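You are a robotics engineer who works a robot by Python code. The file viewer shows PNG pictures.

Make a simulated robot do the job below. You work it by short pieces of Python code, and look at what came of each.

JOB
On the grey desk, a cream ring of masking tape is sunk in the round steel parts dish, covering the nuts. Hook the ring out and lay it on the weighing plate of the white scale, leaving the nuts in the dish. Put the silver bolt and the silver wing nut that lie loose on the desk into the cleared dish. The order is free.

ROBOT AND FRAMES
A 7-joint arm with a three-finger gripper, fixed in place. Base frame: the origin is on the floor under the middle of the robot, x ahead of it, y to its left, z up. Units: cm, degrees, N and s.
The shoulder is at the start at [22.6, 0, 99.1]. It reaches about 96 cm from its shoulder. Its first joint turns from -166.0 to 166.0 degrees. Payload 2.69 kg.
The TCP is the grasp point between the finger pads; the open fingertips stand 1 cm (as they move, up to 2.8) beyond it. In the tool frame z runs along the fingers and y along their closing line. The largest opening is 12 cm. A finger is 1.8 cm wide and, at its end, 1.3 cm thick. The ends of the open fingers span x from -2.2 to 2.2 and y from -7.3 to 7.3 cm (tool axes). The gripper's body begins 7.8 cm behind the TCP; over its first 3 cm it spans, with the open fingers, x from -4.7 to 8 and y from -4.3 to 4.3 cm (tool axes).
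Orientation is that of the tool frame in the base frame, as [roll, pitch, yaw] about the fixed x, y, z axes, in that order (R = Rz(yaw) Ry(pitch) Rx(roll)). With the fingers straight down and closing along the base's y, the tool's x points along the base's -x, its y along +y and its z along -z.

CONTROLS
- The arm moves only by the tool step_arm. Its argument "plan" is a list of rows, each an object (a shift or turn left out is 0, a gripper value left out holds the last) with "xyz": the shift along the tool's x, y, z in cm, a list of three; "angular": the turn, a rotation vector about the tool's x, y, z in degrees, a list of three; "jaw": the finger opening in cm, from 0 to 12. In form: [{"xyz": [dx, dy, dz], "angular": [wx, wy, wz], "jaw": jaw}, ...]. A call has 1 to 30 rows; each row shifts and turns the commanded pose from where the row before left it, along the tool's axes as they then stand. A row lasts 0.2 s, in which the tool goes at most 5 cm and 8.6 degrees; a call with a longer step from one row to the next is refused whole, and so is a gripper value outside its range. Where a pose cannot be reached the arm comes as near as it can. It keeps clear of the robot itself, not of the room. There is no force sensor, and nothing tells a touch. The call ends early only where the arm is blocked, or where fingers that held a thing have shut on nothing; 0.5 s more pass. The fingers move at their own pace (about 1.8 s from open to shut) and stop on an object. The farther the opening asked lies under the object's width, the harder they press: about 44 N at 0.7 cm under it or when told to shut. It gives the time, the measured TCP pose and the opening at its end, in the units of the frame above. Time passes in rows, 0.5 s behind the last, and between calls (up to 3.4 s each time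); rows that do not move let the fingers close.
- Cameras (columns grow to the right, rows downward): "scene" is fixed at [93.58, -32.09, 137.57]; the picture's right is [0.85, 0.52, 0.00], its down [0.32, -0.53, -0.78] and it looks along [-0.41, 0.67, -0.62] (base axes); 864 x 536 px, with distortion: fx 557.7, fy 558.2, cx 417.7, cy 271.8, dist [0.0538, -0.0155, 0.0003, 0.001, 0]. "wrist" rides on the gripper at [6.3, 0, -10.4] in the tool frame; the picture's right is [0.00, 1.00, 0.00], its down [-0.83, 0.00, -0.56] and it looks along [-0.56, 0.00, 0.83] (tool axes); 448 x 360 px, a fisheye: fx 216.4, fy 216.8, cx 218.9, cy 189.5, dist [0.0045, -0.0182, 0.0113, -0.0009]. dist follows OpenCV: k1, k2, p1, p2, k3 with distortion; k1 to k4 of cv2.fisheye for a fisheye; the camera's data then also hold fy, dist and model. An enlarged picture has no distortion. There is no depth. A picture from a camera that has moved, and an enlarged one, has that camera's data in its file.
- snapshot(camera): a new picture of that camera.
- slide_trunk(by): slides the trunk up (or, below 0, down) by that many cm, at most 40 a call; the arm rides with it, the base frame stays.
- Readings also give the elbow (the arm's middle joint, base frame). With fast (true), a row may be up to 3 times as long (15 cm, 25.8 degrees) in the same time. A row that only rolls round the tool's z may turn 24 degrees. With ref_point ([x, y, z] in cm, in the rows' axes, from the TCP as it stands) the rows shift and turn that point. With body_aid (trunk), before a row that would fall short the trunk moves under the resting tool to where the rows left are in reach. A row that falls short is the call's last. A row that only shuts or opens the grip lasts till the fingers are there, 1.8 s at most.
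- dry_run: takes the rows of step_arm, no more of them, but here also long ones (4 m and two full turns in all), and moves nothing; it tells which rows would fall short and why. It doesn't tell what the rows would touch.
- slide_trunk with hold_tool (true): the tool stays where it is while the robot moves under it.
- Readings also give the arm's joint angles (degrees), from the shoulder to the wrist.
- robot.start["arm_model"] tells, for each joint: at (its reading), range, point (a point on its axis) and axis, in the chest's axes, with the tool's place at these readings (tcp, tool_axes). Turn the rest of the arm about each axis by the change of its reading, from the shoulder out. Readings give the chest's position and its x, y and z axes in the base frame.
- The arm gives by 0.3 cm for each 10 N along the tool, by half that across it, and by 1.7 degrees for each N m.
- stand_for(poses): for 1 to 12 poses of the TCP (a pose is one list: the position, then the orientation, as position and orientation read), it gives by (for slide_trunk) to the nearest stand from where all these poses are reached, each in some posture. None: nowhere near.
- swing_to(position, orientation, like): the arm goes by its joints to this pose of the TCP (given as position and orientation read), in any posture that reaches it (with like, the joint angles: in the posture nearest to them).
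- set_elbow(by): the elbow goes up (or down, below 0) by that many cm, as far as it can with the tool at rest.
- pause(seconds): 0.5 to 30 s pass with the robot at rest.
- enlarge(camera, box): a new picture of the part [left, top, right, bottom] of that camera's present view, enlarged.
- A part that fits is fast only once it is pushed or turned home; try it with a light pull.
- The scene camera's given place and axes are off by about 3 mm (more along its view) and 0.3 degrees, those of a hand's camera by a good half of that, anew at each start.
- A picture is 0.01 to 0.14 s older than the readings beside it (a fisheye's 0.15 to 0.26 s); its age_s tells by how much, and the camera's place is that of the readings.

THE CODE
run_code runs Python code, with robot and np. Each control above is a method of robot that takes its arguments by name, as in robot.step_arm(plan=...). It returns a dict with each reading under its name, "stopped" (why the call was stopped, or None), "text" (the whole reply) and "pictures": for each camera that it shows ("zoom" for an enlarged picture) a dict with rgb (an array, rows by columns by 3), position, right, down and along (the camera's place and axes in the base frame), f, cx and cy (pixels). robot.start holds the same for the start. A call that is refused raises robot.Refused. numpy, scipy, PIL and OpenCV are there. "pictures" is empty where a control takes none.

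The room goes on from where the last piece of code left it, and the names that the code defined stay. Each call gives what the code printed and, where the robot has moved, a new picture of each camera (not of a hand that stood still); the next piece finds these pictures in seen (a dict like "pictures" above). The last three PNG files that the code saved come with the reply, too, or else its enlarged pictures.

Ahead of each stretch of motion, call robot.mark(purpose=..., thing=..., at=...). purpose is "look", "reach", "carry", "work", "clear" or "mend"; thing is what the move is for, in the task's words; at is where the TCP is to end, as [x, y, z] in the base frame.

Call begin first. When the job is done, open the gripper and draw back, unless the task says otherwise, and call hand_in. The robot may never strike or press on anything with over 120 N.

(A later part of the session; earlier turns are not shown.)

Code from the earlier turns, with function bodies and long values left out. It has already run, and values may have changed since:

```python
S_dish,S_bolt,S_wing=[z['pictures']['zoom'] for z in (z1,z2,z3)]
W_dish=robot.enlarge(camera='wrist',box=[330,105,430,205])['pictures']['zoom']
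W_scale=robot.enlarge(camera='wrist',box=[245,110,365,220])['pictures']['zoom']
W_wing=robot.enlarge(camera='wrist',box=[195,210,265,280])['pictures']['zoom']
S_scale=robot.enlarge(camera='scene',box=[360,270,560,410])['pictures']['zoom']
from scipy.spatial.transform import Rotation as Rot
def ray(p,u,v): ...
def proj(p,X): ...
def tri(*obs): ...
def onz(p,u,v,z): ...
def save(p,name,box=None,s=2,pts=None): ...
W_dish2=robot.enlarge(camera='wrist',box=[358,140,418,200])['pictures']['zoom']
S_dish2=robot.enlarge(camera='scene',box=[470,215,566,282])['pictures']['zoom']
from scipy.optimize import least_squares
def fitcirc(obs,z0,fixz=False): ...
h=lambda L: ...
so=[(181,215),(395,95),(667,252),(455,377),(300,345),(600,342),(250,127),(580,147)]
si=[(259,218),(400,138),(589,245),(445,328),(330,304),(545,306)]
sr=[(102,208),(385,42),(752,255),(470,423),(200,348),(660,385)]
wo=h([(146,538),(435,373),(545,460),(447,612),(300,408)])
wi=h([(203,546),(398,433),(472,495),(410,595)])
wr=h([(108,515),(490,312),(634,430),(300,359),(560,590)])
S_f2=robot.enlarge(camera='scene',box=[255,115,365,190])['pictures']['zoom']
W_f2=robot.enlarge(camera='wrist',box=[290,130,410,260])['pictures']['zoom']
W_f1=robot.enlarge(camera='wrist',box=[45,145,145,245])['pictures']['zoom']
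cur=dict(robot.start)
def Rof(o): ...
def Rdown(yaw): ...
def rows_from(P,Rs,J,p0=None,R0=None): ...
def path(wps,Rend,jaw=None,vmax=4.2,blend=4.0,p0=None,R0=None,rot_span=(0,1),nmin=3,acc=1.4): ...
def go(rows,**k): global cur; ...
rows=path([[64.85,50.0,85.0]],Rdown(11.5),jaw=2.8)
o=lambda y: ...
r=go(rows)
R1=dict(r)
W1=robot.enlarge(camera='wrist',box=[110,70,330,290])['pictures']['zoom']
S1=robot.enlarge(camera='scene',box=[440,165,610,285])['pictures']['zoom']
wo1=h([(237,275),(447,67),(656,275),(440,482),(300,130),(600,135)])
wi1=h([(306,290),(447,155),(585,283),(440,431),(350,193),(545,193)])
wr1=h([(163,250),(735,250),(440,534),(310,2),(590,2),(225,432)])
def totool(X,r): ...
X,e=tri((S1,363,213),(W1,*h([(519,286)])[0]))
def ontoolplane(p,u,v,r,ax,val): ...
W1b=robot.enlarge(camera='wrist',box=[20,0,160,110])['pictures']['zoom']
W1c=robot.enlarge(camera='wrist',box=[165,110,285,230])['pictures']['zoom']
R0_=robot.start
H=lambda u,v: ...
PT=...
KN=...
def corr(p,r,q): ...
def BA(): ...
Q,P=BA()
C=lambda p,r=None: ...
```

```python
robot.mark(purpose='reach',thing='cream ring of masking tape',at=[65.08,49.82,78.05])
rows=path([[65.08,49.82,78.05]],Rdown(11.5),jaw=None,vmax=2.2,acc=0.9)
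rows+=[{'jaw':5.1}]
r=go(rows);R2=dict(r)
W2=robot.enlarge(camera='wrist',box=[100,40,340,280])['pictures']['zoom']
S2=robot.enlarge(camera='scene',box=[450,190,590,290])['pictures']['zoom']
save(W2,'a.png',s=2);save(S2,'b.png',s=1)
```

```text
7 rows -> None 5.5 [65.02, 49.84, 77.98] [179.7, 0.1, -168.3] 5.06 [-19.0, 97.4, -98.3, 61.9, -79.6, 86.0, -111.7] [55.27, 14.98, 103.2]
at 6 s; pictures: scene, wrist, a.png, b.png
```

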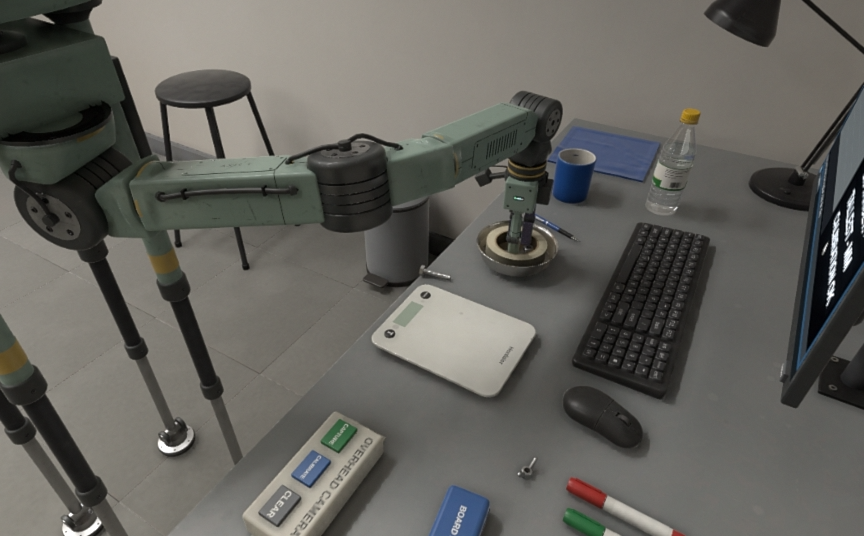

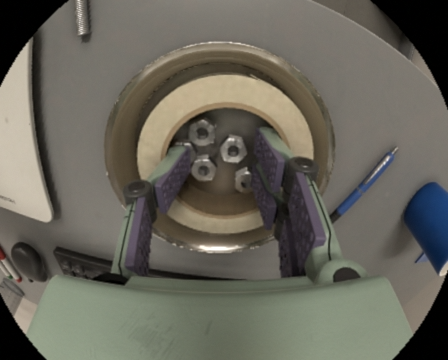

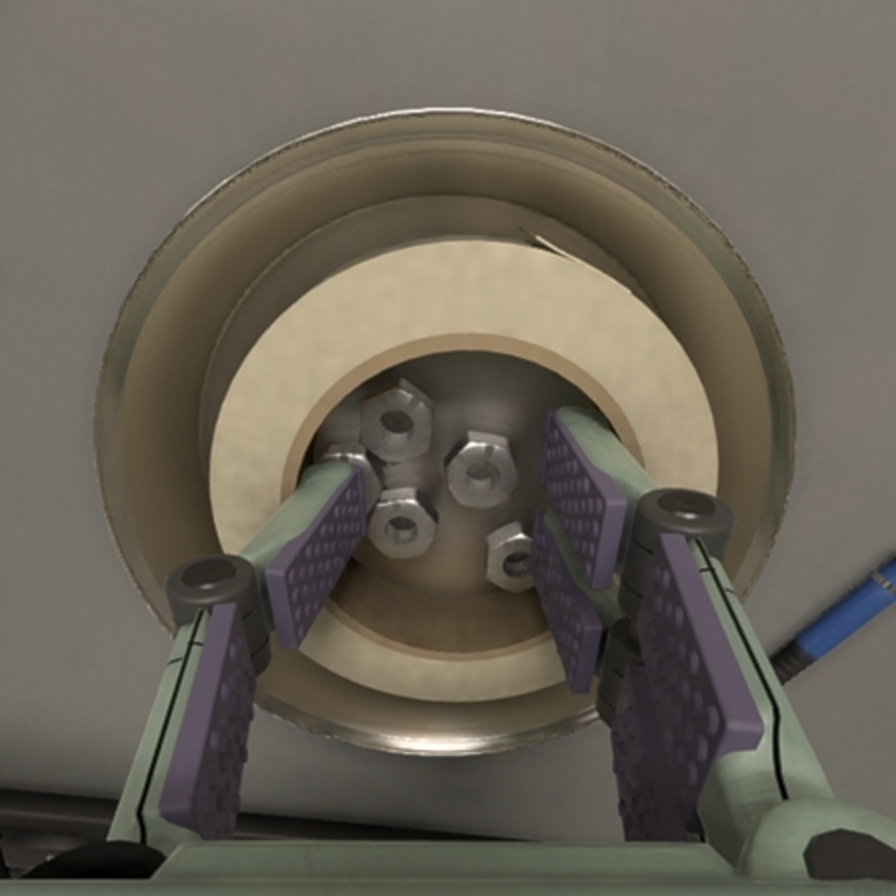

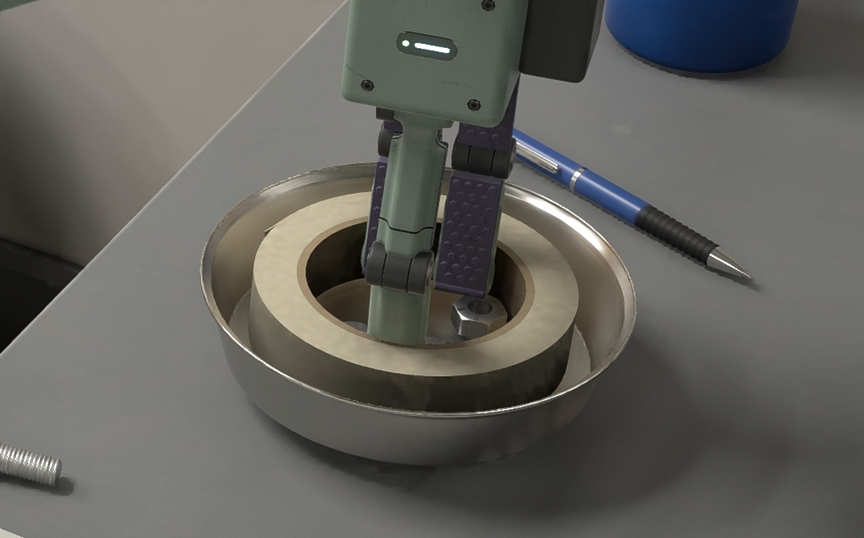

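```python
wo2=h([(210,480),(465,239),(718,465),(460,702),(300,300),(630,292)])
wi2=h([(465,350),(340,402),(590,395),(470,650),(300,470)])
wr2=h([(94,430),(797,430),(445,107),(445,756)])
c=fitcirc([(C(W2,R2),wo2)],76.68,True);print(c,totool(np.r_[c[0][:2],76.68],R2))
c=fitcirc([(C(W2,R2),wi2)],76.68,True);print(c,totool(np.r_[c[0][:2],76.68],R2))
print(fitcirc([(C(W2,R2),wr2)],76.93,True))
print(fitcirc([(C(W2,R2),wo2),(C(S2),[(253,268),(579,295),(435,377),(330,350),(540,347),(310,207)])],76.68))
W2a=robot.enlarge(camera='wrist',box=[130,115,230,215])['pictures']['zoom']
W2b=robot.enlarge(camera='wrist',box=[215,110,325,220])['pictures']['zoom']
save(W2a,'a.png',s=2);save(W2b,'b.png',s=2)
print(ontoolplane(C(W2,R2),*H(546,413),R2,0,2.2),ontoolplane(C(W2,R2),*H(362,465),R2,0,0.9))
print(ontoolplane(C(W2,R2),*H(606,502),R2,0,2.2),ontoolplane(C(W2,R2),*H(285,568),R2,0,0.9))
print(ontoolplane(C(W1c,R1),*H(654,392),R1,0,2.2),ontoolplane(C(W1c,R1),*H(166,560),R1,0,0.9))
```

```text
(array([64.91, 50.49,  5.63, 76.68]), np.float64(0.019154455491602107)) [-0.02  0.65  1.3 ]
(array([64.85, 50.5 ,  3.78, 76.68]), np.float64(0.018010423220525595)) [0.03 0.67 1.3 ]
(array([65.1 , 50.12,  7.52, 76.93]), np.float64(0.00745945485309818))
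(array([64.83, 50.45,  5.56, 76.79]), np.float64(0.14201704014853078))
[2.2  2.48 2.49] [ 0.9  -1.74  2.61]
[ 2.2   2.78 -1.99] [ 0.9  -2.56 -1.94]
[ 2.2   1.67 -1.93] [ 0.9  -1.54 -1.87]
at 6 s; pictures: a.png, b.png
```

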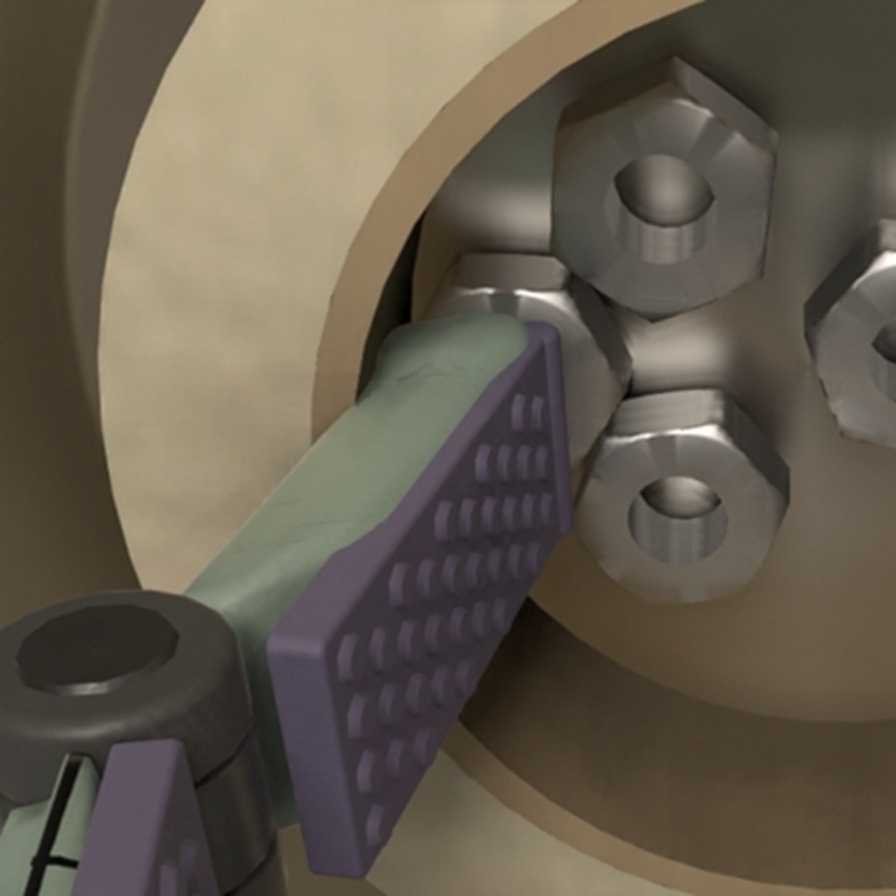

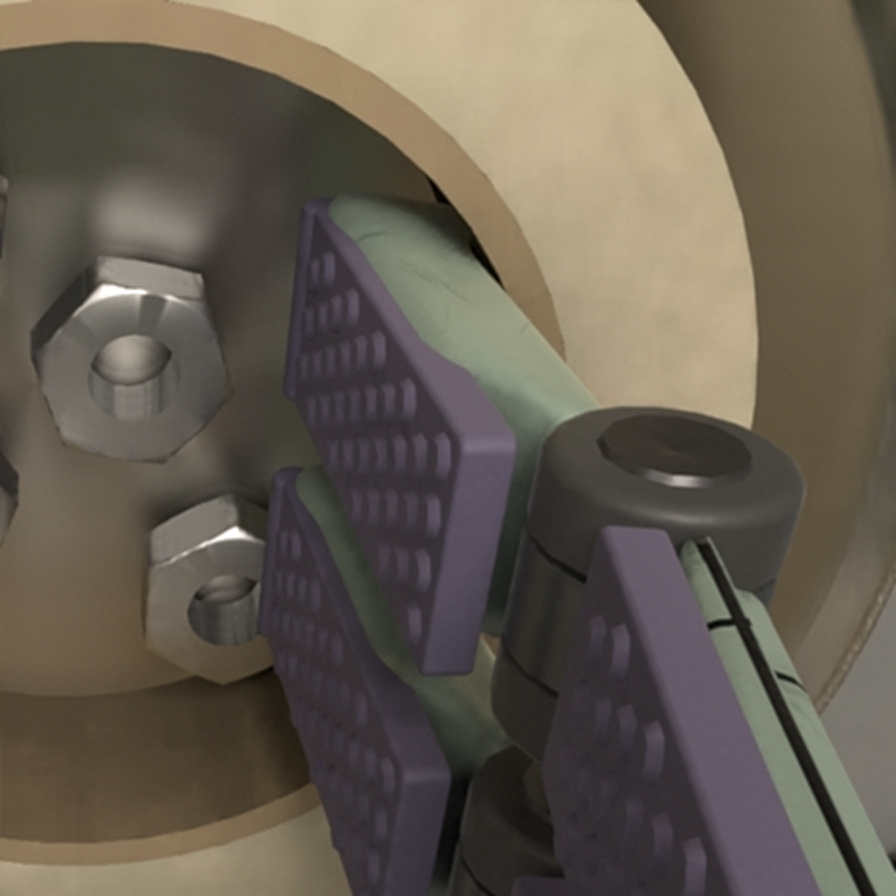

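```python
robot.mark(purpose='carry',thing='cream ring of masking tape',at=[66.3,24.7,78.4])
rows=path([[65.05,49.75,80.0]],Rdown(11.5),jaw=None,vmax=0.8,acc=0.4)
r=go(rows);R3=dict(r)
W3=robot.enlarge(camera='wrist',box=[100,40,340,280])['pictures']['zoom']
S3=robot.enlarge(camera='scene',box=[450,190,590,290])['pictures']['zoom']
save(W3,'a.png',s=2);save(S3,'b.png',s=1)
```

```text
5 rows -> None 7.0 [65.02, 49.66, 80.06] [-179.9, 0.3, -168.9] 5.06 [-19.2, 99.1, -97.5, 61.5, -78.8, 87.9, -111.4] [54.92, 14.97, 104.29]
at 7 s; pictures: scene, wrist, a.png, b.png
```

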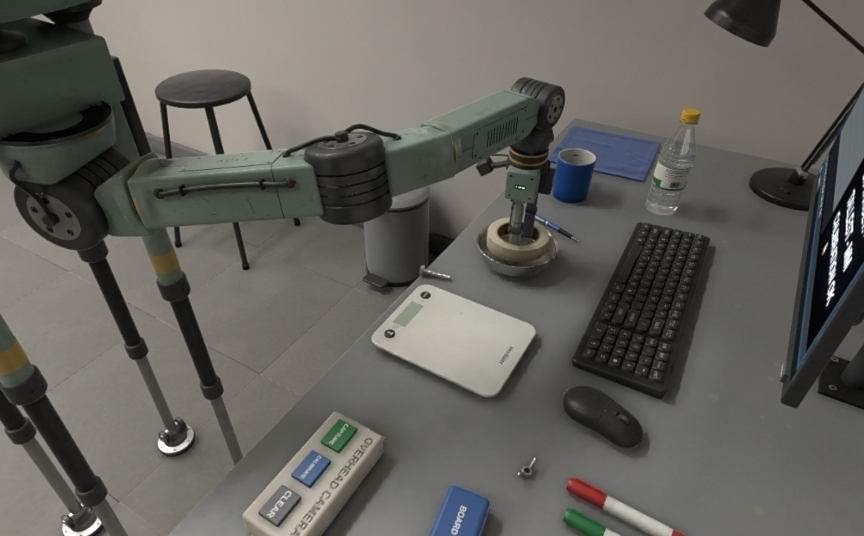

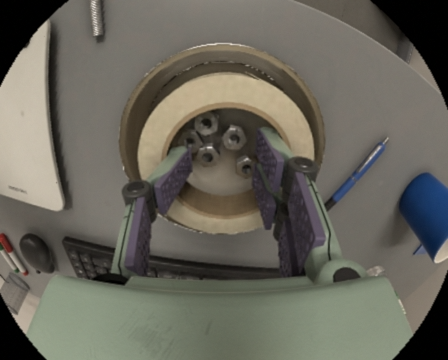

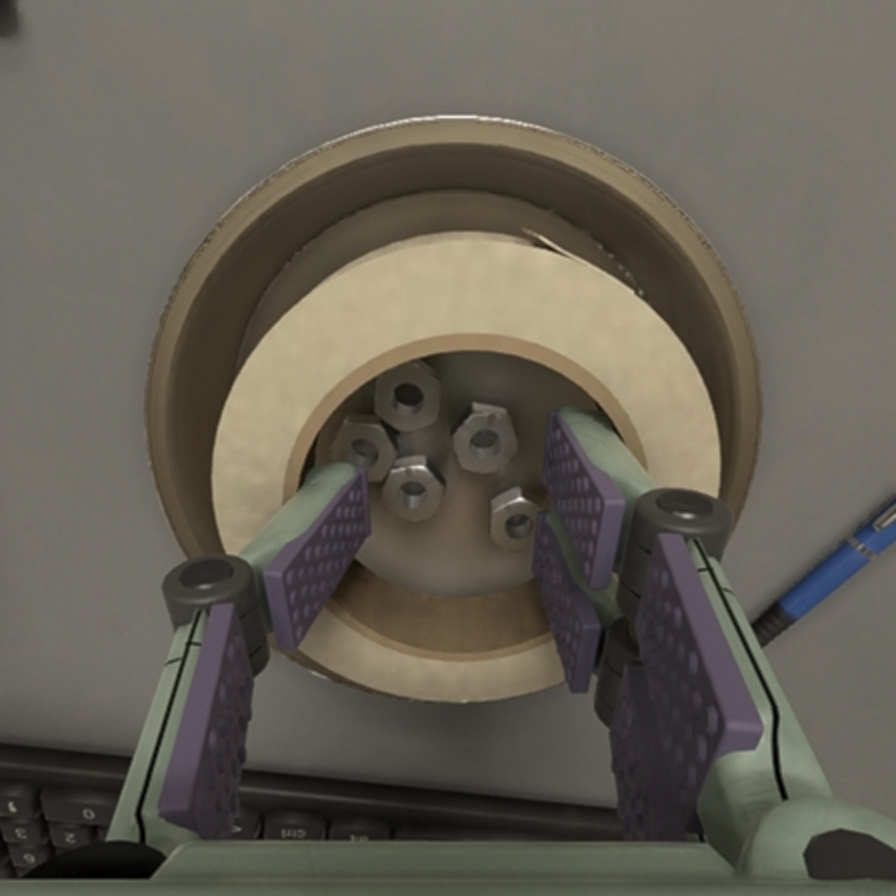

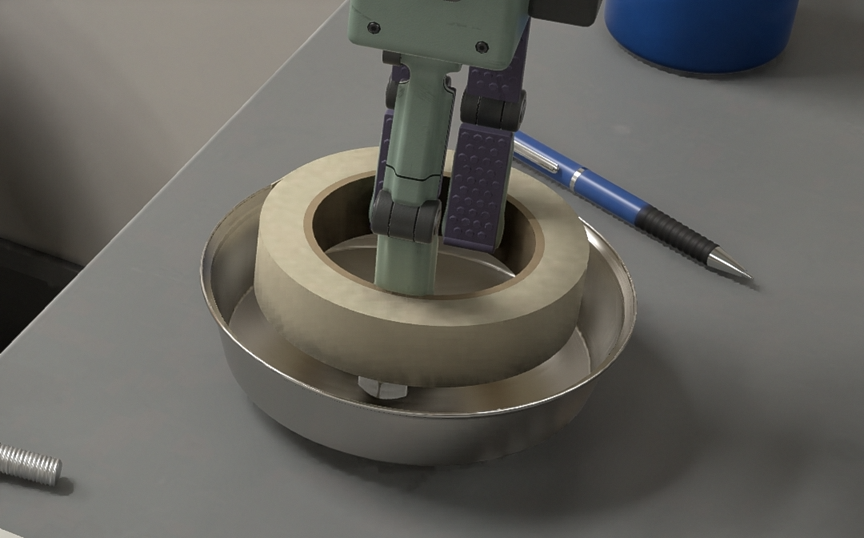

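```python
for uv in [(200,150),(500,121),(650,350),(330,385),(345,63),(690,196),(715,255),(580,468),(510,474),(112,284),(100,245),(280,64)]:
    print(uv,onz(C(S_scale),*uv,74.63))
```

```text
(200, 150) [54.93 25.29 74.63]
(500, 121) [65.17 33.77 74.63]
(650, 350) [76.25 24.72 74.63]
(330, 385) [66.48 16.64 74.63]
(345, 63) [57.36 33.66 74.63]
(690, 196) [74.17 33.67 74.63]
(715, 255) [76.42 30.94 74.63]
(580, 468) [76.4  17.96 74.63]
(510, 474) [74.32 16.36 74.63]
(112, 284) [56.26 16.69 74.63]
(100, 245) [54.57 18.26 74.63]
(280, 64) [54.88 32.05 74.63]
at 7 s; pictures: none, as the robot has not moved
```

```python
top=onz(C(S3),435,325,76.68+2.08);o_,d_=ray(C(S3),433,387)
t=np.linalg.norm(top[:2]-o_[:2])/np.linalg.norm(d_[:2]);print('ring height',top[2]-(o_+t*d_)[2])
robot.mark(purpose='carry',thing='cream ring of masking tape',at=[67.44,24.41,78.36])
rows=path([[65.02,49.5,84.0],[67.44,24.41,83.5],[67.44,24.41,78.36]],Rdown(11.5),jaw=None,vmax=2.8,acc=0.55,blend=6)
r=go(rows);R4=dict(r)
W4=robot.enlarge(camera='wrist',box=[100,40,340,280])['pictures']['zoom']
S4=robot.enlarge(camera='scene',box=[360,270,560,410])['pictures']['zoom']
save(W4,'a.png',s=2);save(S4,'b.png',s=1)
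```

```text
ring height 2.5419291113707345
17 rows -> None 10.8 [67.55, 24.49, 78.47] [-179.9, 0.0, -168.3] 5.06 [21.6, 101.1, -95.2, 100.8, -80.0, 83.1, -113.6] [56.59, -9.76, 105.57]
at 11 s; pictures: scene, wrist, a.png, b.png
```

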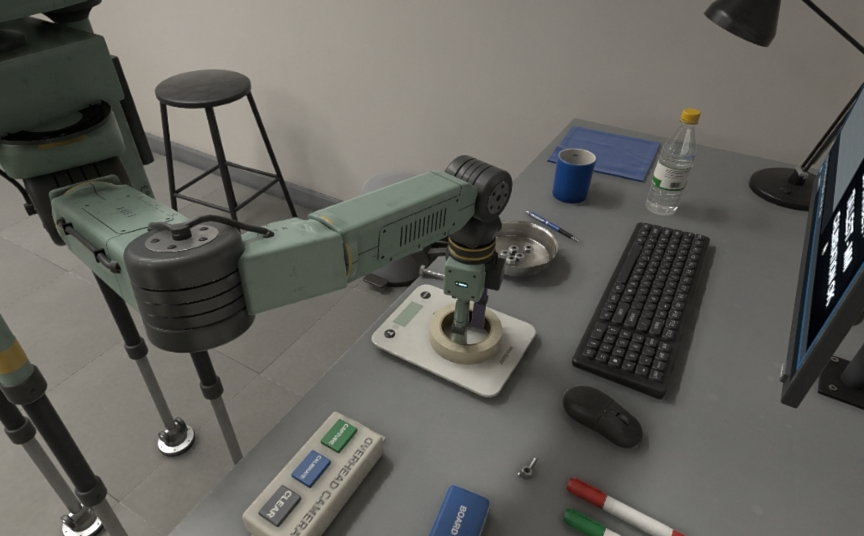

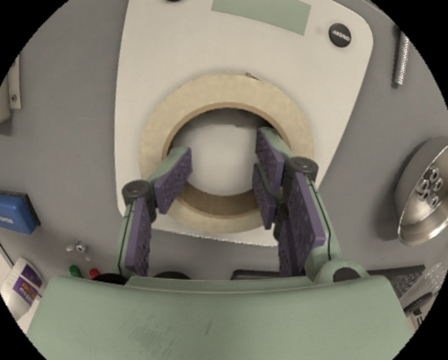

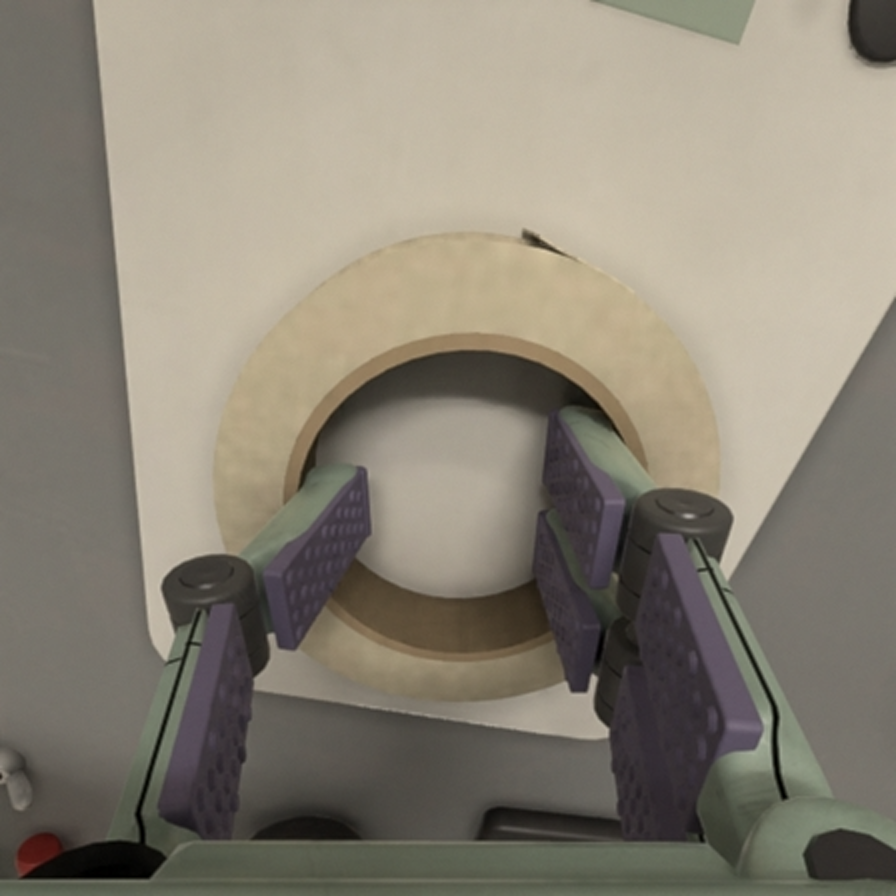

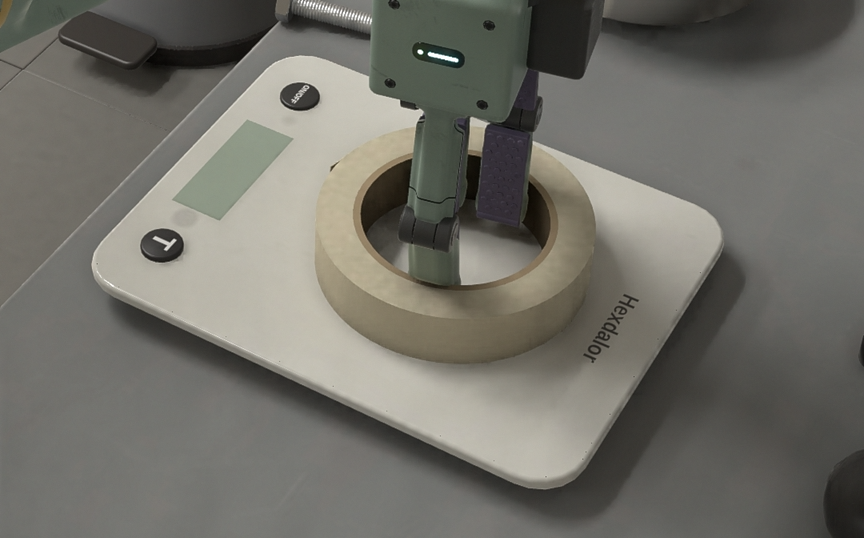

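```python
print('bottom inner',fitcirc([(C(W4,R4),h([(315,450),(465,598),(400,587),(525,587)])),(C(S4),[(388,212),(372,226),(472,199),(535,229)])],74.7))
print('top outer',fitcirc([(C(W4,R4),h([(214,470),(719,465),(465,702),(300,298),(630,290)])),(C(S4),[(315,222),(596,232),(460,317),(360,151),(550,151)])],77))
W4b=robot.enlarge(camera='wrist',box=[340,0,448,100])['pictures']['zoom']
W4w=robot.enlarge(camera='wrist',box=[50,220,110,280])['pictures']['zoom']
save(W4b,'a.png',s=2,pts=proj(C(W4b,R4),np.array([P['be'],P['bh'],P['on']])))
save(W4w,'b.png',s=2,pts=proj(C(W4w,R4),np.array([P['wh'],P['w1'],P['w2']])))
```

```text
bottom inner (array([67.49, 25.15,  4.02, 74.38]), np.float64(0.0453645872245958))
top outer (array([67.46, 25.05,  5.58, 77.19]), np.float64(0.17139564634187465))
at 11 s; pictures: a.png, b.png
```

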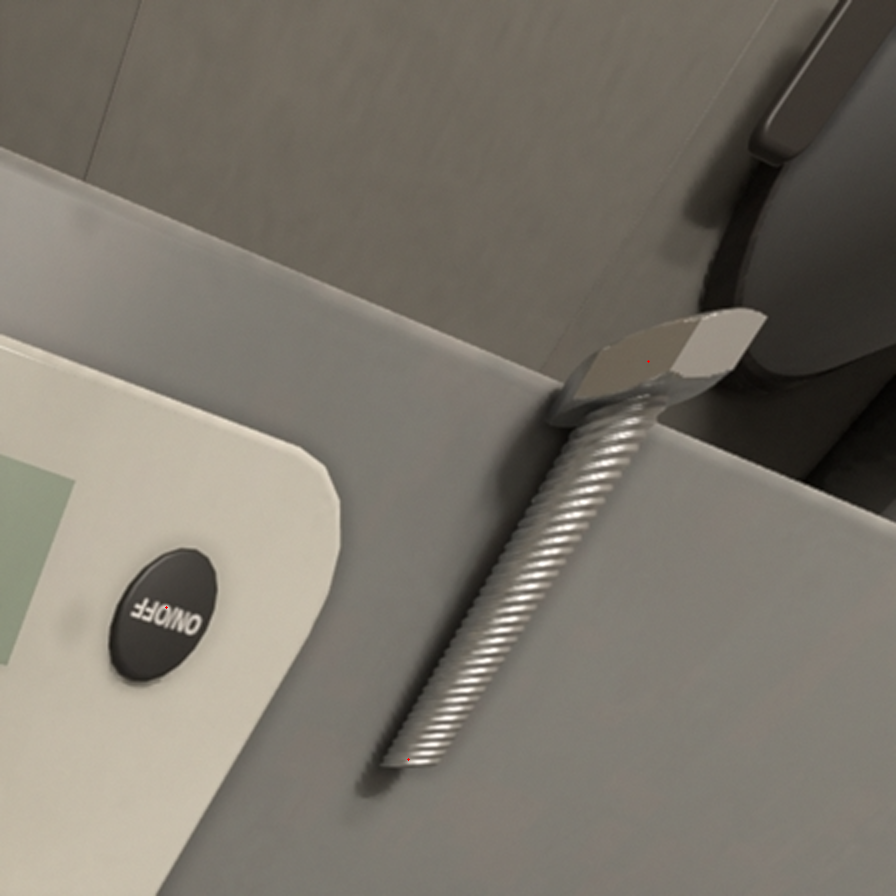

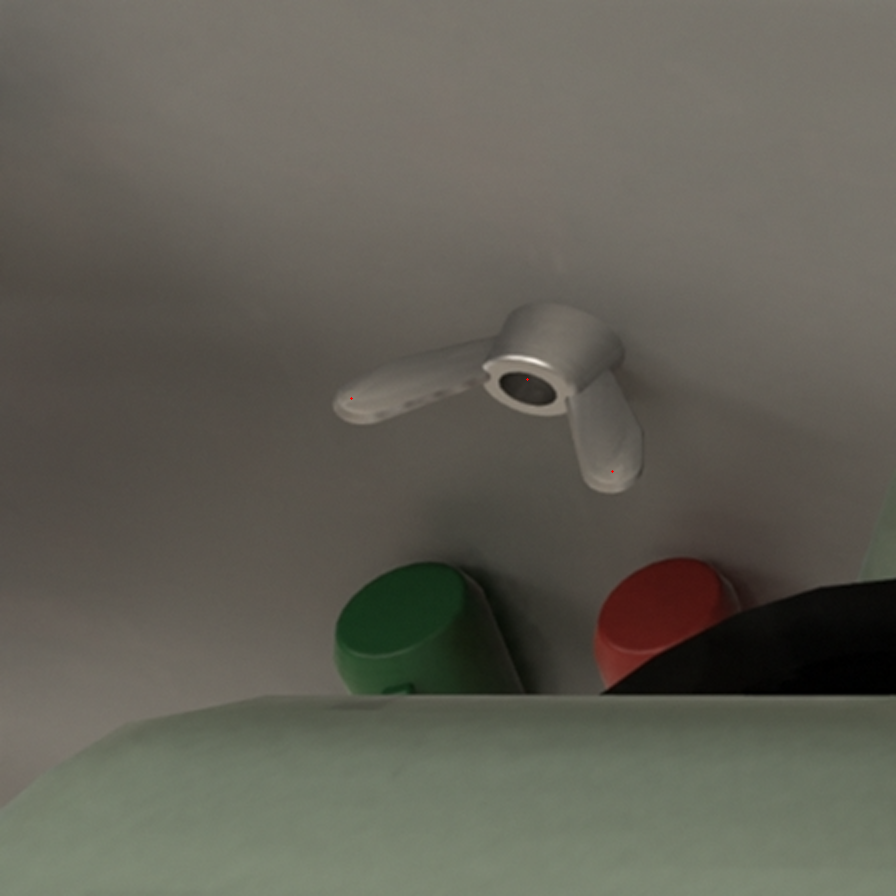

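```python
robot.mark(purpose='clear',thing='cream ring of masking tape',at=[67.5,24.6,83.0])
r=go([{'xyz':[0,0,0.12]},{'jaw':2.8}])
robot.mark(purpose='reach',thing='silver bolt',at=[54.98,37.79,75.8])
rows=path([[67.5,24.6,84.5],[54.98,37.79,83.5],[54.98,37.79,79.0]],Rdown(12.5),jaw=None,vmax=3.5,acc=1.0,blend=4)
r=go(rows);R5=dict(r)
W5=robot.enlarge(camera='wrist',box=[150,70,290,210])['pictures']['zoom']
S5=robot.enlarge(camera='scene',box=[360,230,560,410])['pictures']['zoom']
save(W5,'a.png',s=2,pts=proj(C(W5,R5),np.array([P['be'],P['bh']])));save(S5,'b.png',s=1)
```

```text
2 rows -> None 12.0 [67.55, 24.49, 78.31] [180.0, 0.0, -168.3] 2.75 [21.7, 100.8, -95.3, 100.9, -80.2, 82.8, -113.6] [56.72, -10.21, 105.84]
11 rows -> None 14.5 [55.0, 37.93, 79.11] [-179.7, -0.5, -167.3] 2.75 [2.3, 102.9, -95.3, 103.6, -78.2, 82.2, -92.8] [57.74, 1.93, 106.83]
at 15 s; pictures: scene, wrist, a.png, b.png
```

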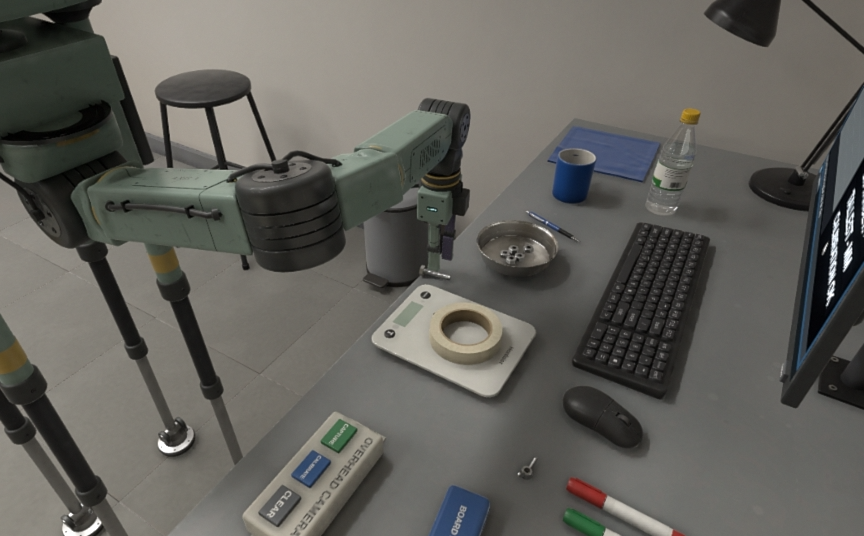

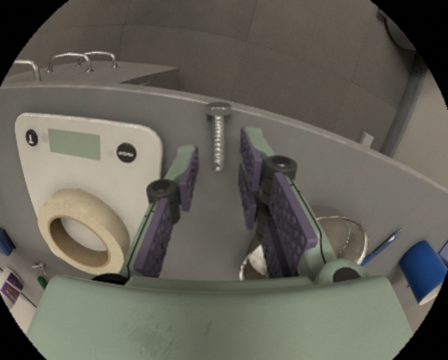

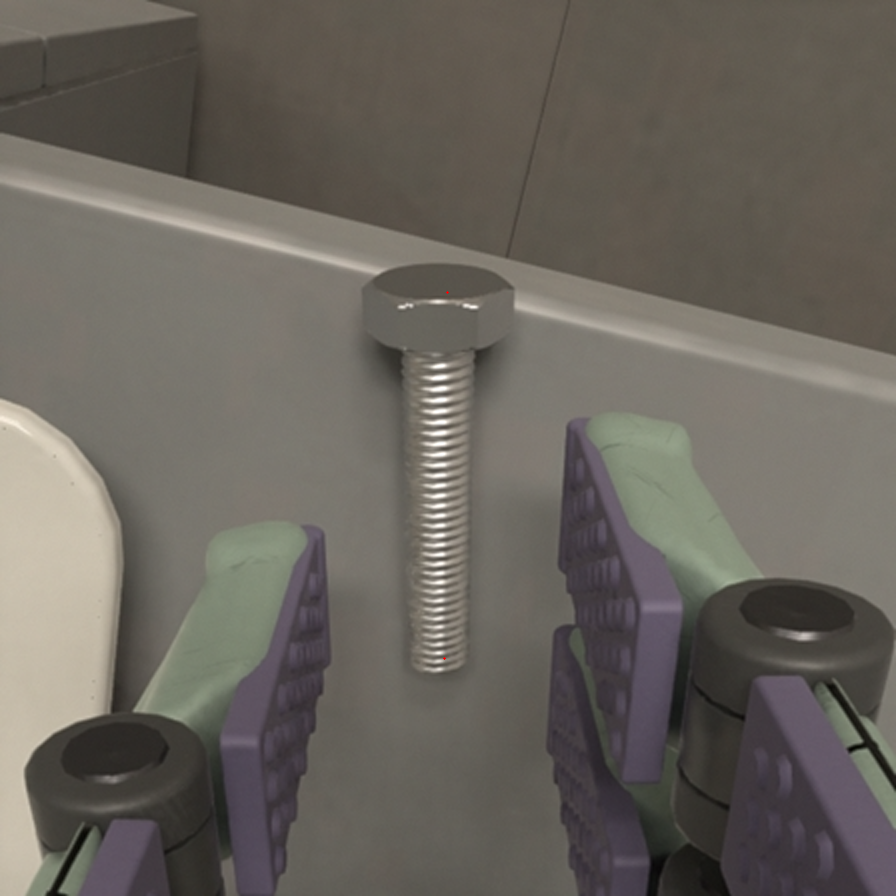

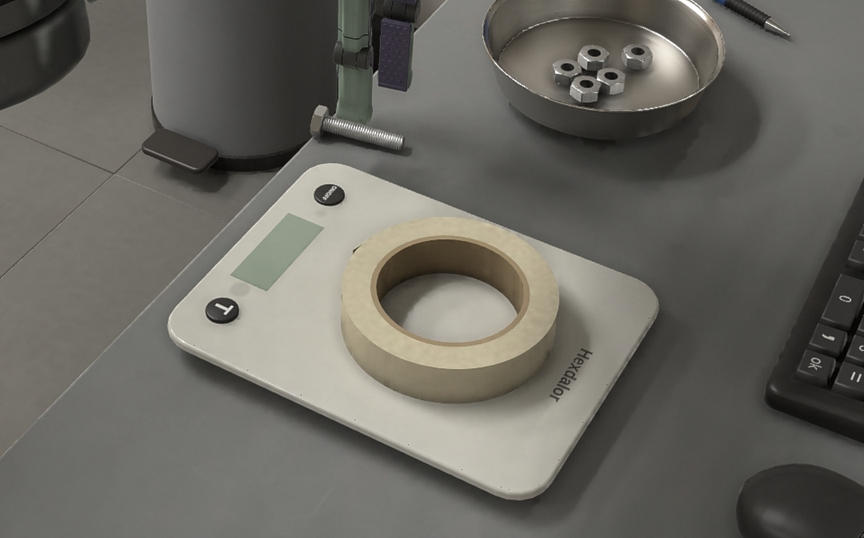

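```python
ht,e=tri((C(W5,R5),*H(439,325)),(C(S_bolt),264,215),(C(W4b,R4),*H(720,343)));print('head top',ht,e)
be,e=tri((C(W5,R5),*H(439,645)),(C(S_bolt),529,322),(C(W4b,R4),*H(410,764)));print('end',be,e)
print('head across',np.linalg.norm(onz(C(W5,R5),*H(363,310),73.65)-onz(C(W5,R5),*H(515,310),73.65)))
print('shank',np.linalg.norm(onz(C(W5,R5),*H(405,480),73.5)-onz(C(W5,R5),*H(472,480),73.5)))
print('under head',onz(C(W5,R5),*H(439,333),73.65),'mid',onz(C(W5,R5),*H(439,505),73.47))
for uv in [(595,53),(637,52),(568,67),(612,76),(586,85)]: print('nut',onz(C(S5),*uv,74.95))
print('floor',fitcirc([(C(W2,R2),h([(200,410),(440,195),(280,257),(600,252)]))],74.25,True))
```

```text
head top [52.37 37.13 74.63] [0.02, 0.04, 0.06]
end [57.38 38.32 73.29] [0.17, 0.02, 0.15]
head across 1.9285823387375762
shank 0.9280249025129169
under head [52.68 37.18 73.65] mid [54.99 37.7  73.47]
nut [64.35 50.9  74.95]
nut [66.58 52.4  74.95]
nut [63.51 48.64 74.95]
nut [66.24 49.2  74.95]
nut [65.24 47.5  74.95]
floor (array([64.94, 50.03,  6.19, 74.25]), np.float64(0.019954397092841525))
at 15 s; pictures: none, as the robot has not moved
```

```python
robot.mark(purpose='reach',thing='silver bolt',at=[55.1,37.72,75.85])
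rows=path([[55.1,37.72,75.85]],Rdown(12.7),jaw=None,vmax=1.5,acc=0.8)+[{'jaw':0.0}]
r=go(rows);R6=dict(r)
W6=robot.enlarge(camera='wrist',box=[150,70,290,210])['pictures']['zoom']
S6=robot.enlarge(camera='scene',box=[390,235,490,305])['pictures']['zoom']
save(W6,'a.png',s=2);save(S6,'b.png',s=1)
NUTS=np.array([[64.3,50.9],[66.56,52.45],[63.5,48.63],[66.2,49.2],[65.22,47.5]]);DC=np.array([65.06,50.09])
def rect(x0,x1,y0,y1):
    t=np.linspace(0,1,9)
    return np.r_[np.c_[x0+(x1-x0)*t,0*t+y0],np.c_[x0+(x1-x0)*t,0*t+y1],np.c_[0*t+x0,y0+(y1-y0)*t],np.c_[0*t+x1,y0+(y1-y0)*t]]
def shape(w,bolt=True):
    a=w/2
    s=[rect(-.9,.9,-a-1.3,-a),rect(.4,2.2,a,a+1.3),rect(-2.2,-.4,a,a+1.3)]
    s+=[rect(-2.45,2.5,-.5,.5),rect(2.5,3.2,-.97,.97)] if bolt else [rect(-.7,.7,-.7,.7)]
    return np.concatenate(s)
def search(sh,yaws,obst,rad):
    g=np.stack(np.meshgrid(np.arange(-5,5.01,.1),np.arange(-5,5.01,.1)),-1).reshape(-1,2)+DC
    for y in yaws:
        q=Rdown(y).apply(np.c_[sh,0*sh[:,0]])[:,:2]
        A=g[:,None]+q[None]
        c=(6.3-np.linalg.norm(A-DC,axis=2)).min(1)
        for n,rr in zip(obst,rad): c=np.minimum(c,np.linalg.norm(A-n,axis=2).min(1)-rr)
        i=c.argmax();print(y,g[i],round(c[i],2))
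search(shape(1.6),range(-130,91,10),NUTS,[.93]*5)
```

```text
6 rows -> None 16.9 [55.14, 37.69, 75.68] [179.6, 0.0, -167.3] 0.94 [2.5, 100.5, -98.1, 104.6, -81.7, 79.2, -92.1] [58.35, 1.95, 105.61]
-130 [61.96 52.79] 0.01
-120 [61.46 52.09] 0.01
-110 [61.26 51.59] 0.03
-100 [60.96 50.99] -0.11
-90 [68.66 50.79] -0.17
-80 [68.76 50.99] -0.09
-70 [68.66 51.29] -0.03
-60 [68.56 51.59] -0.15
-50 [68.26 48.69] -0.16
-40 [68.26 48.99] -0.26
-30 [68.36 49.39] -0.18
-20 [63.16 52.69] -0.19
-10 [62.86 52.49] -0.19
0 [64.76 53.89] -0.11
10 [64.36 53.89] -0.09
20 [62.16 51.59] -0.08
30 [61.96 51.19] -0.07
40 [61.86 51.09] -0.09
50 [61.66 50.89] -0.16
60 [61.66 52.09] -0.15
70 [63.56 53.09] -0.09
80 [61.26 50.79] -0.07
90 [69.16 49.49] -0.08
at 17 s; pictures: scene, wrist, a.png, b.png
```

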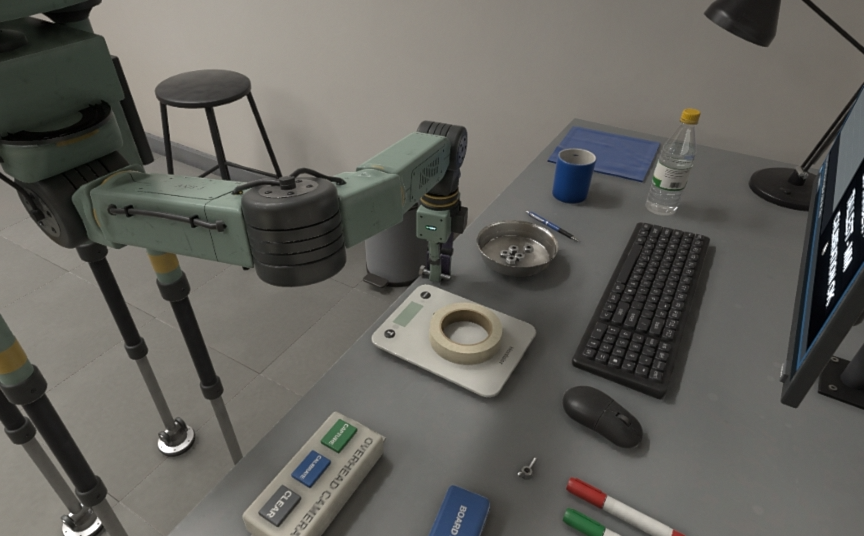

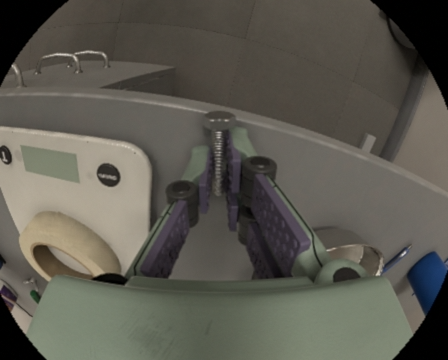

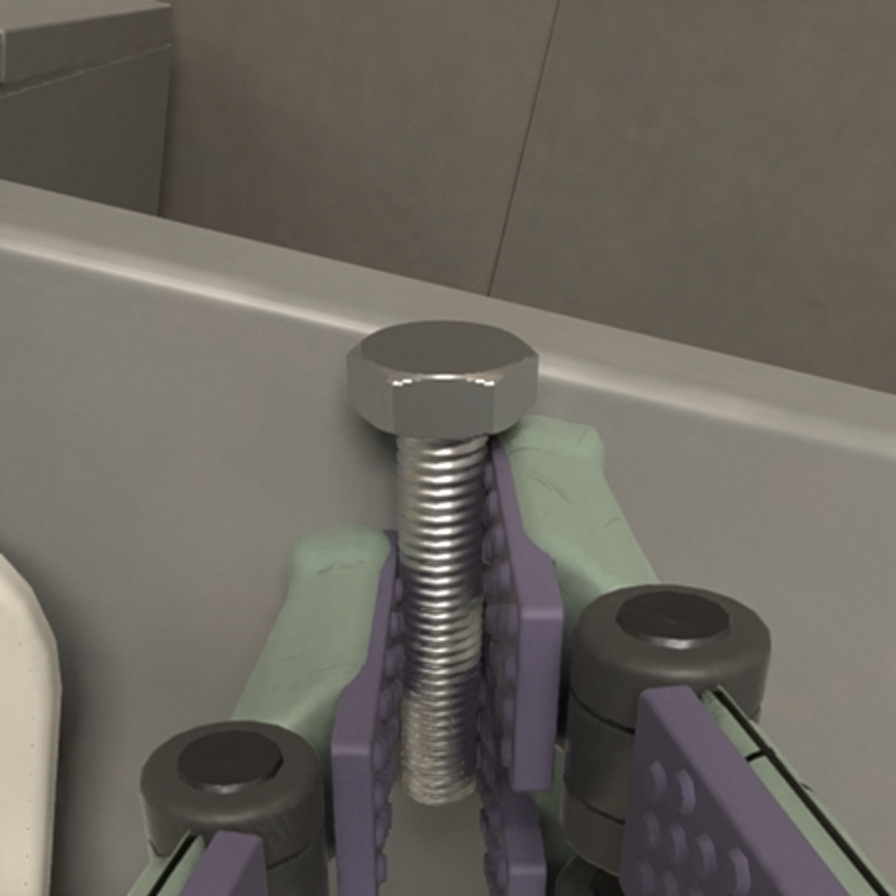

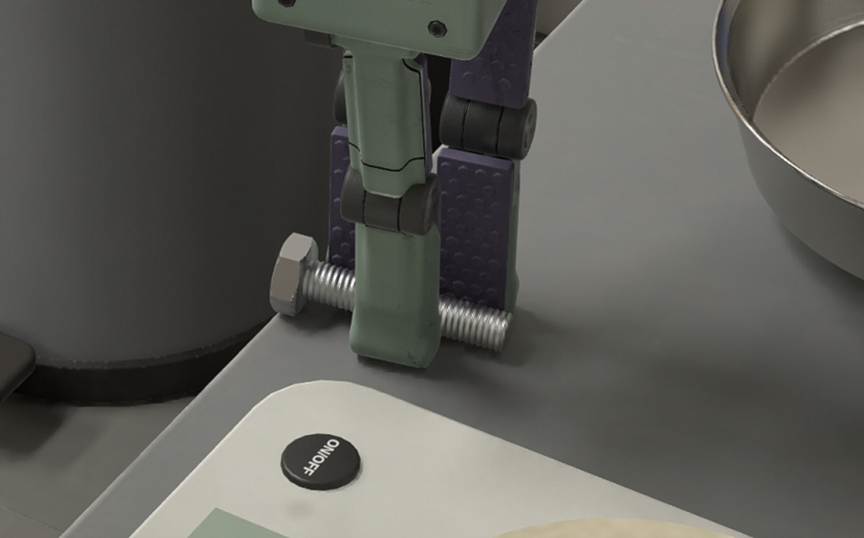

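```python
robot.mark(purpose='carry',thing='silver bolt',at=[68.66,51.29,77.2])
rows=path([[55.2,37.8,83.5],[68.66,51.29,83.5],[68.66,51.29,78.4]],Rdown(-70),jaw=None,vmax=3.0,acc=0.9,blend=4,rot_span=(0.06,0.9))
d=robot.dry_run(plan=rows);print(d['text'])
if 'every row' in d['text']:
    r=go(rows);R7=dict(r)
    W7=robot.enlarge(camera='wrist',box=[130,70,310,250])['pictures']['zoom']
    S7=robot.enlarge(camera='scene',box=[470,205,570,282])['pictures']['zoom']
    save(W7,'a.png',s=2);save(S7,'b.png',s=1)
```

```text
every row is in reach
16 rows -> None 20.5 [68.7, 51.26, 78.46] [179.7, 0.2, 110.0] 0.94 [-25.5, 98.5, -104.0, 46.9, -74.5, 85.8, -39.2] [53.24, 18.34, 103.86]
at 20 s; pictures: scene, wrist, a.png, b.png
```

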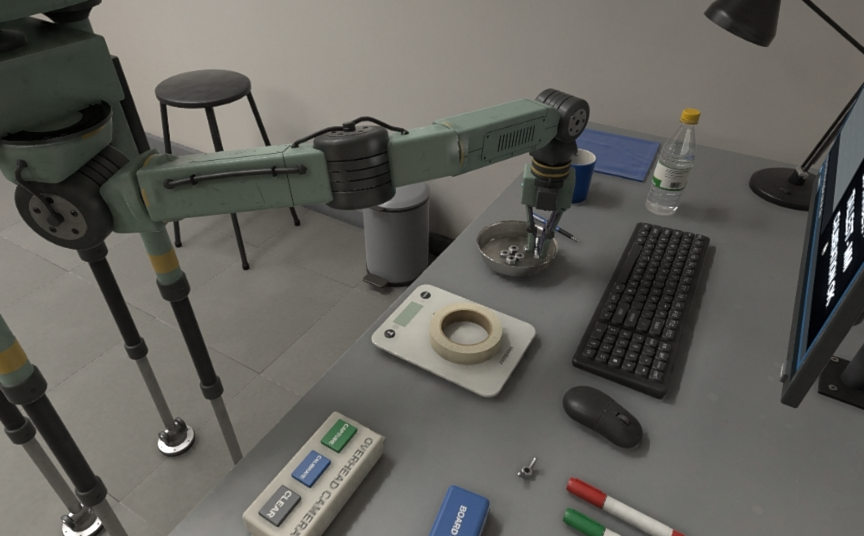

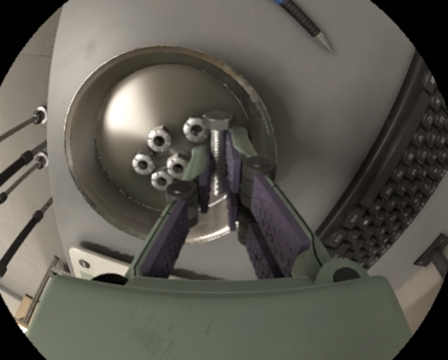

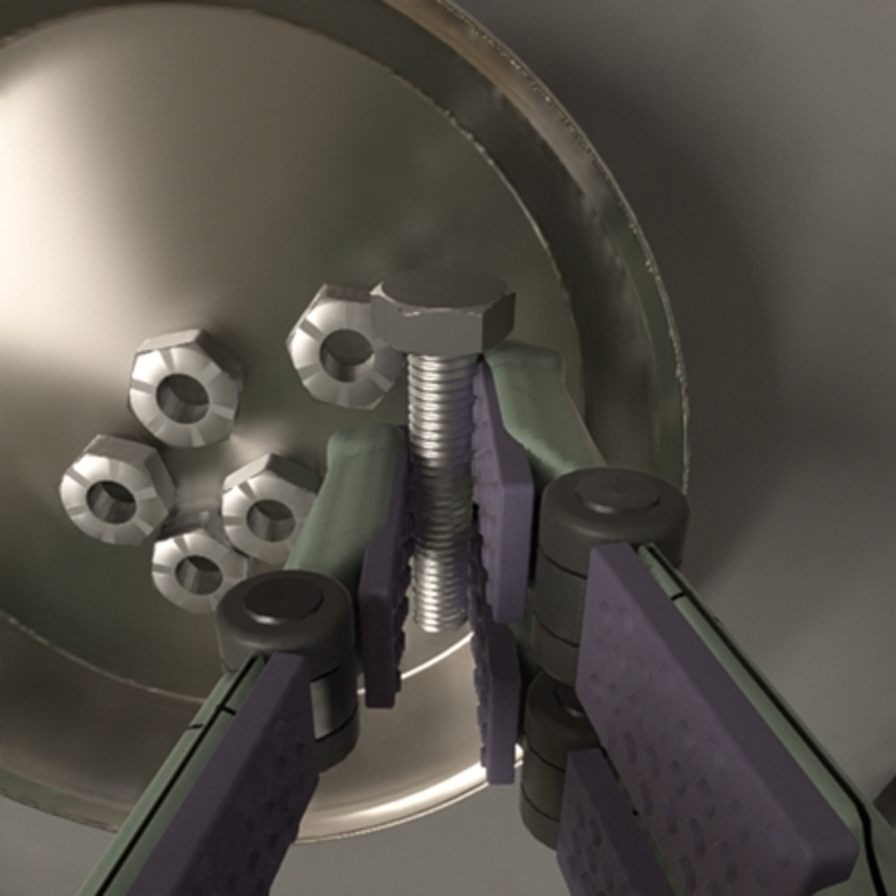

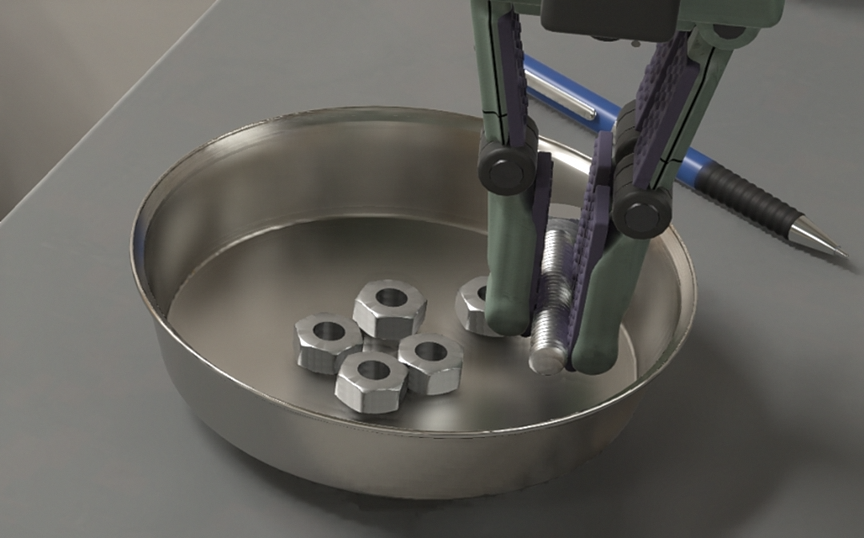

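```python
for uv in [(347,354),(184,398),(111,501),(270,521),(198,575),(372,407),(402,365)]:
    X=onz(C(W7,R7),*H(*uv),75.0);print(X,totool(X,R7))
c=fitcirc([(C(W7,R7),h([(160,3),(400,78),(570,300),(100,672),(420,670),(20,20)])),(C(S7),[(167,315),(230,245),(380,216),(470,227),(636,360)])],74.25);print(c,totool(np.r_[c[0][:2],c[0][3]],R7))
print('nut z',tri((C(W7,R7),*H(184,398)),(C(S7),391,297)),tri((C(W7,R7),*H(111,501)),(C(S7),329,331)))
S0=C(robot.start['pictures']['scene']);W0=C(robot.start['pictures']['wrist'],R0_)
print('red cap',onz(C(W_wing,R0_),221,207,73.8),'green cap',onz(C(W_wing,R0_),138,220,73.8),'mouse',onz(C(W_wing,R0_),390,260,73.5))
for z in (80,85,90): print('monitor corner',onz(S0,783,405,z),onz(S0,817,175,z))
print('wing',tri((C(S_wing),402,295),(C(W_wing,R0_),203.5,128),(C(W4w,R4),*H(528,388))))
```

```text
[66.7  52.46 75.  ] [ 1.83 -1.49  3.45]
[64.45 50.88 75.  ] [ 1.11 -4.14  3.43]
[63.64 48.63 75.  ] [-0.73 -5.67  3.43]
[66.29 49.18 75.  ] [-1.12 -2.99  3.45]
[65.34 47.66 75.  ] [-2.22 -4.41  3.44]
[67.33 51.77 75.  ] [ 0.96 -1.13  3.45]
[67.56 52.59 75.  ] [ 1.66 -0.64  3.45]
(array([65.02, 50.06,  6.3 , 74.06]), np.float64(0.09757752337323122)) [ 0.15 -3.89  4.38]
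nut z (array([64.37, 50.86, 74.99]), [0.08, 0.08]) (array([63.56, 48.58, 74.96]), [0.07, 0.07])
red cap [89.35 10.3  73.8 ] green cap [90.27  6.34 73.8 ] mouse [93.51 18.86 73.5 ]
monitor corner [108.8  30.6  80. ] [109.08  99.6   80.  ]
monitor corner [107.48  25.15  85.  ] [107.74  88.14  85.  ]
monitor corner [106.17  19.69  90.  ] [106.39  76.69  90.  ]
wing (array([84.44,  9.37, 73.56]), [0.03, 0.05, 0.08])
at 20 s; pictures: none, as the robot has not moved
```

```python
tgt=np.array(cur['position'])+Rdown(-70).apply([-0.15,0.08,0]);tgt[2]=77.25
robot.mark(purpose='carry',thing='silver bolt',at=[float(a) for a in tgt])
r=go(path([tgt],Rdown(-72),jaw=None,vmax=1.0,acc=0.5))
robot.mark(purpose='clear',thing='silver bolt',at=[68.6,51.1,84.0])
r=go([{'jaw':1.55}]);R8=dict(r)
W8=robot.enlarge(camera='wrist',box=[130,70,310,250])['pictures']['zoom']
S8=robot.enlarge(camera='scene',box=[470,205,570,282])['pictures']['zoom']
save(W8,'a.png',s=2);save(S8,'b.png',s=1)
```

```text
3 rows -> None 21.4 [68.78, 51.13, 77.28] [179.9, -0.1, 107.8] 0.94 [-25.2, 97.6, -104.3, 46.9, -74.7, 84.8, -37.5] [53.42, 18.46, 103.16]
1 rows -> None 22.1 [68.65, 51.06, 77.51] [179.9, 0.0, 107.8] 1.51 [-25.2, 97.7, -104.3, 47.1, -74.7, 84.9, -37.3] [53.42, 18.46, 103.16]
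at 22 s; pictures: scene, wrist, a.png, b.png
```

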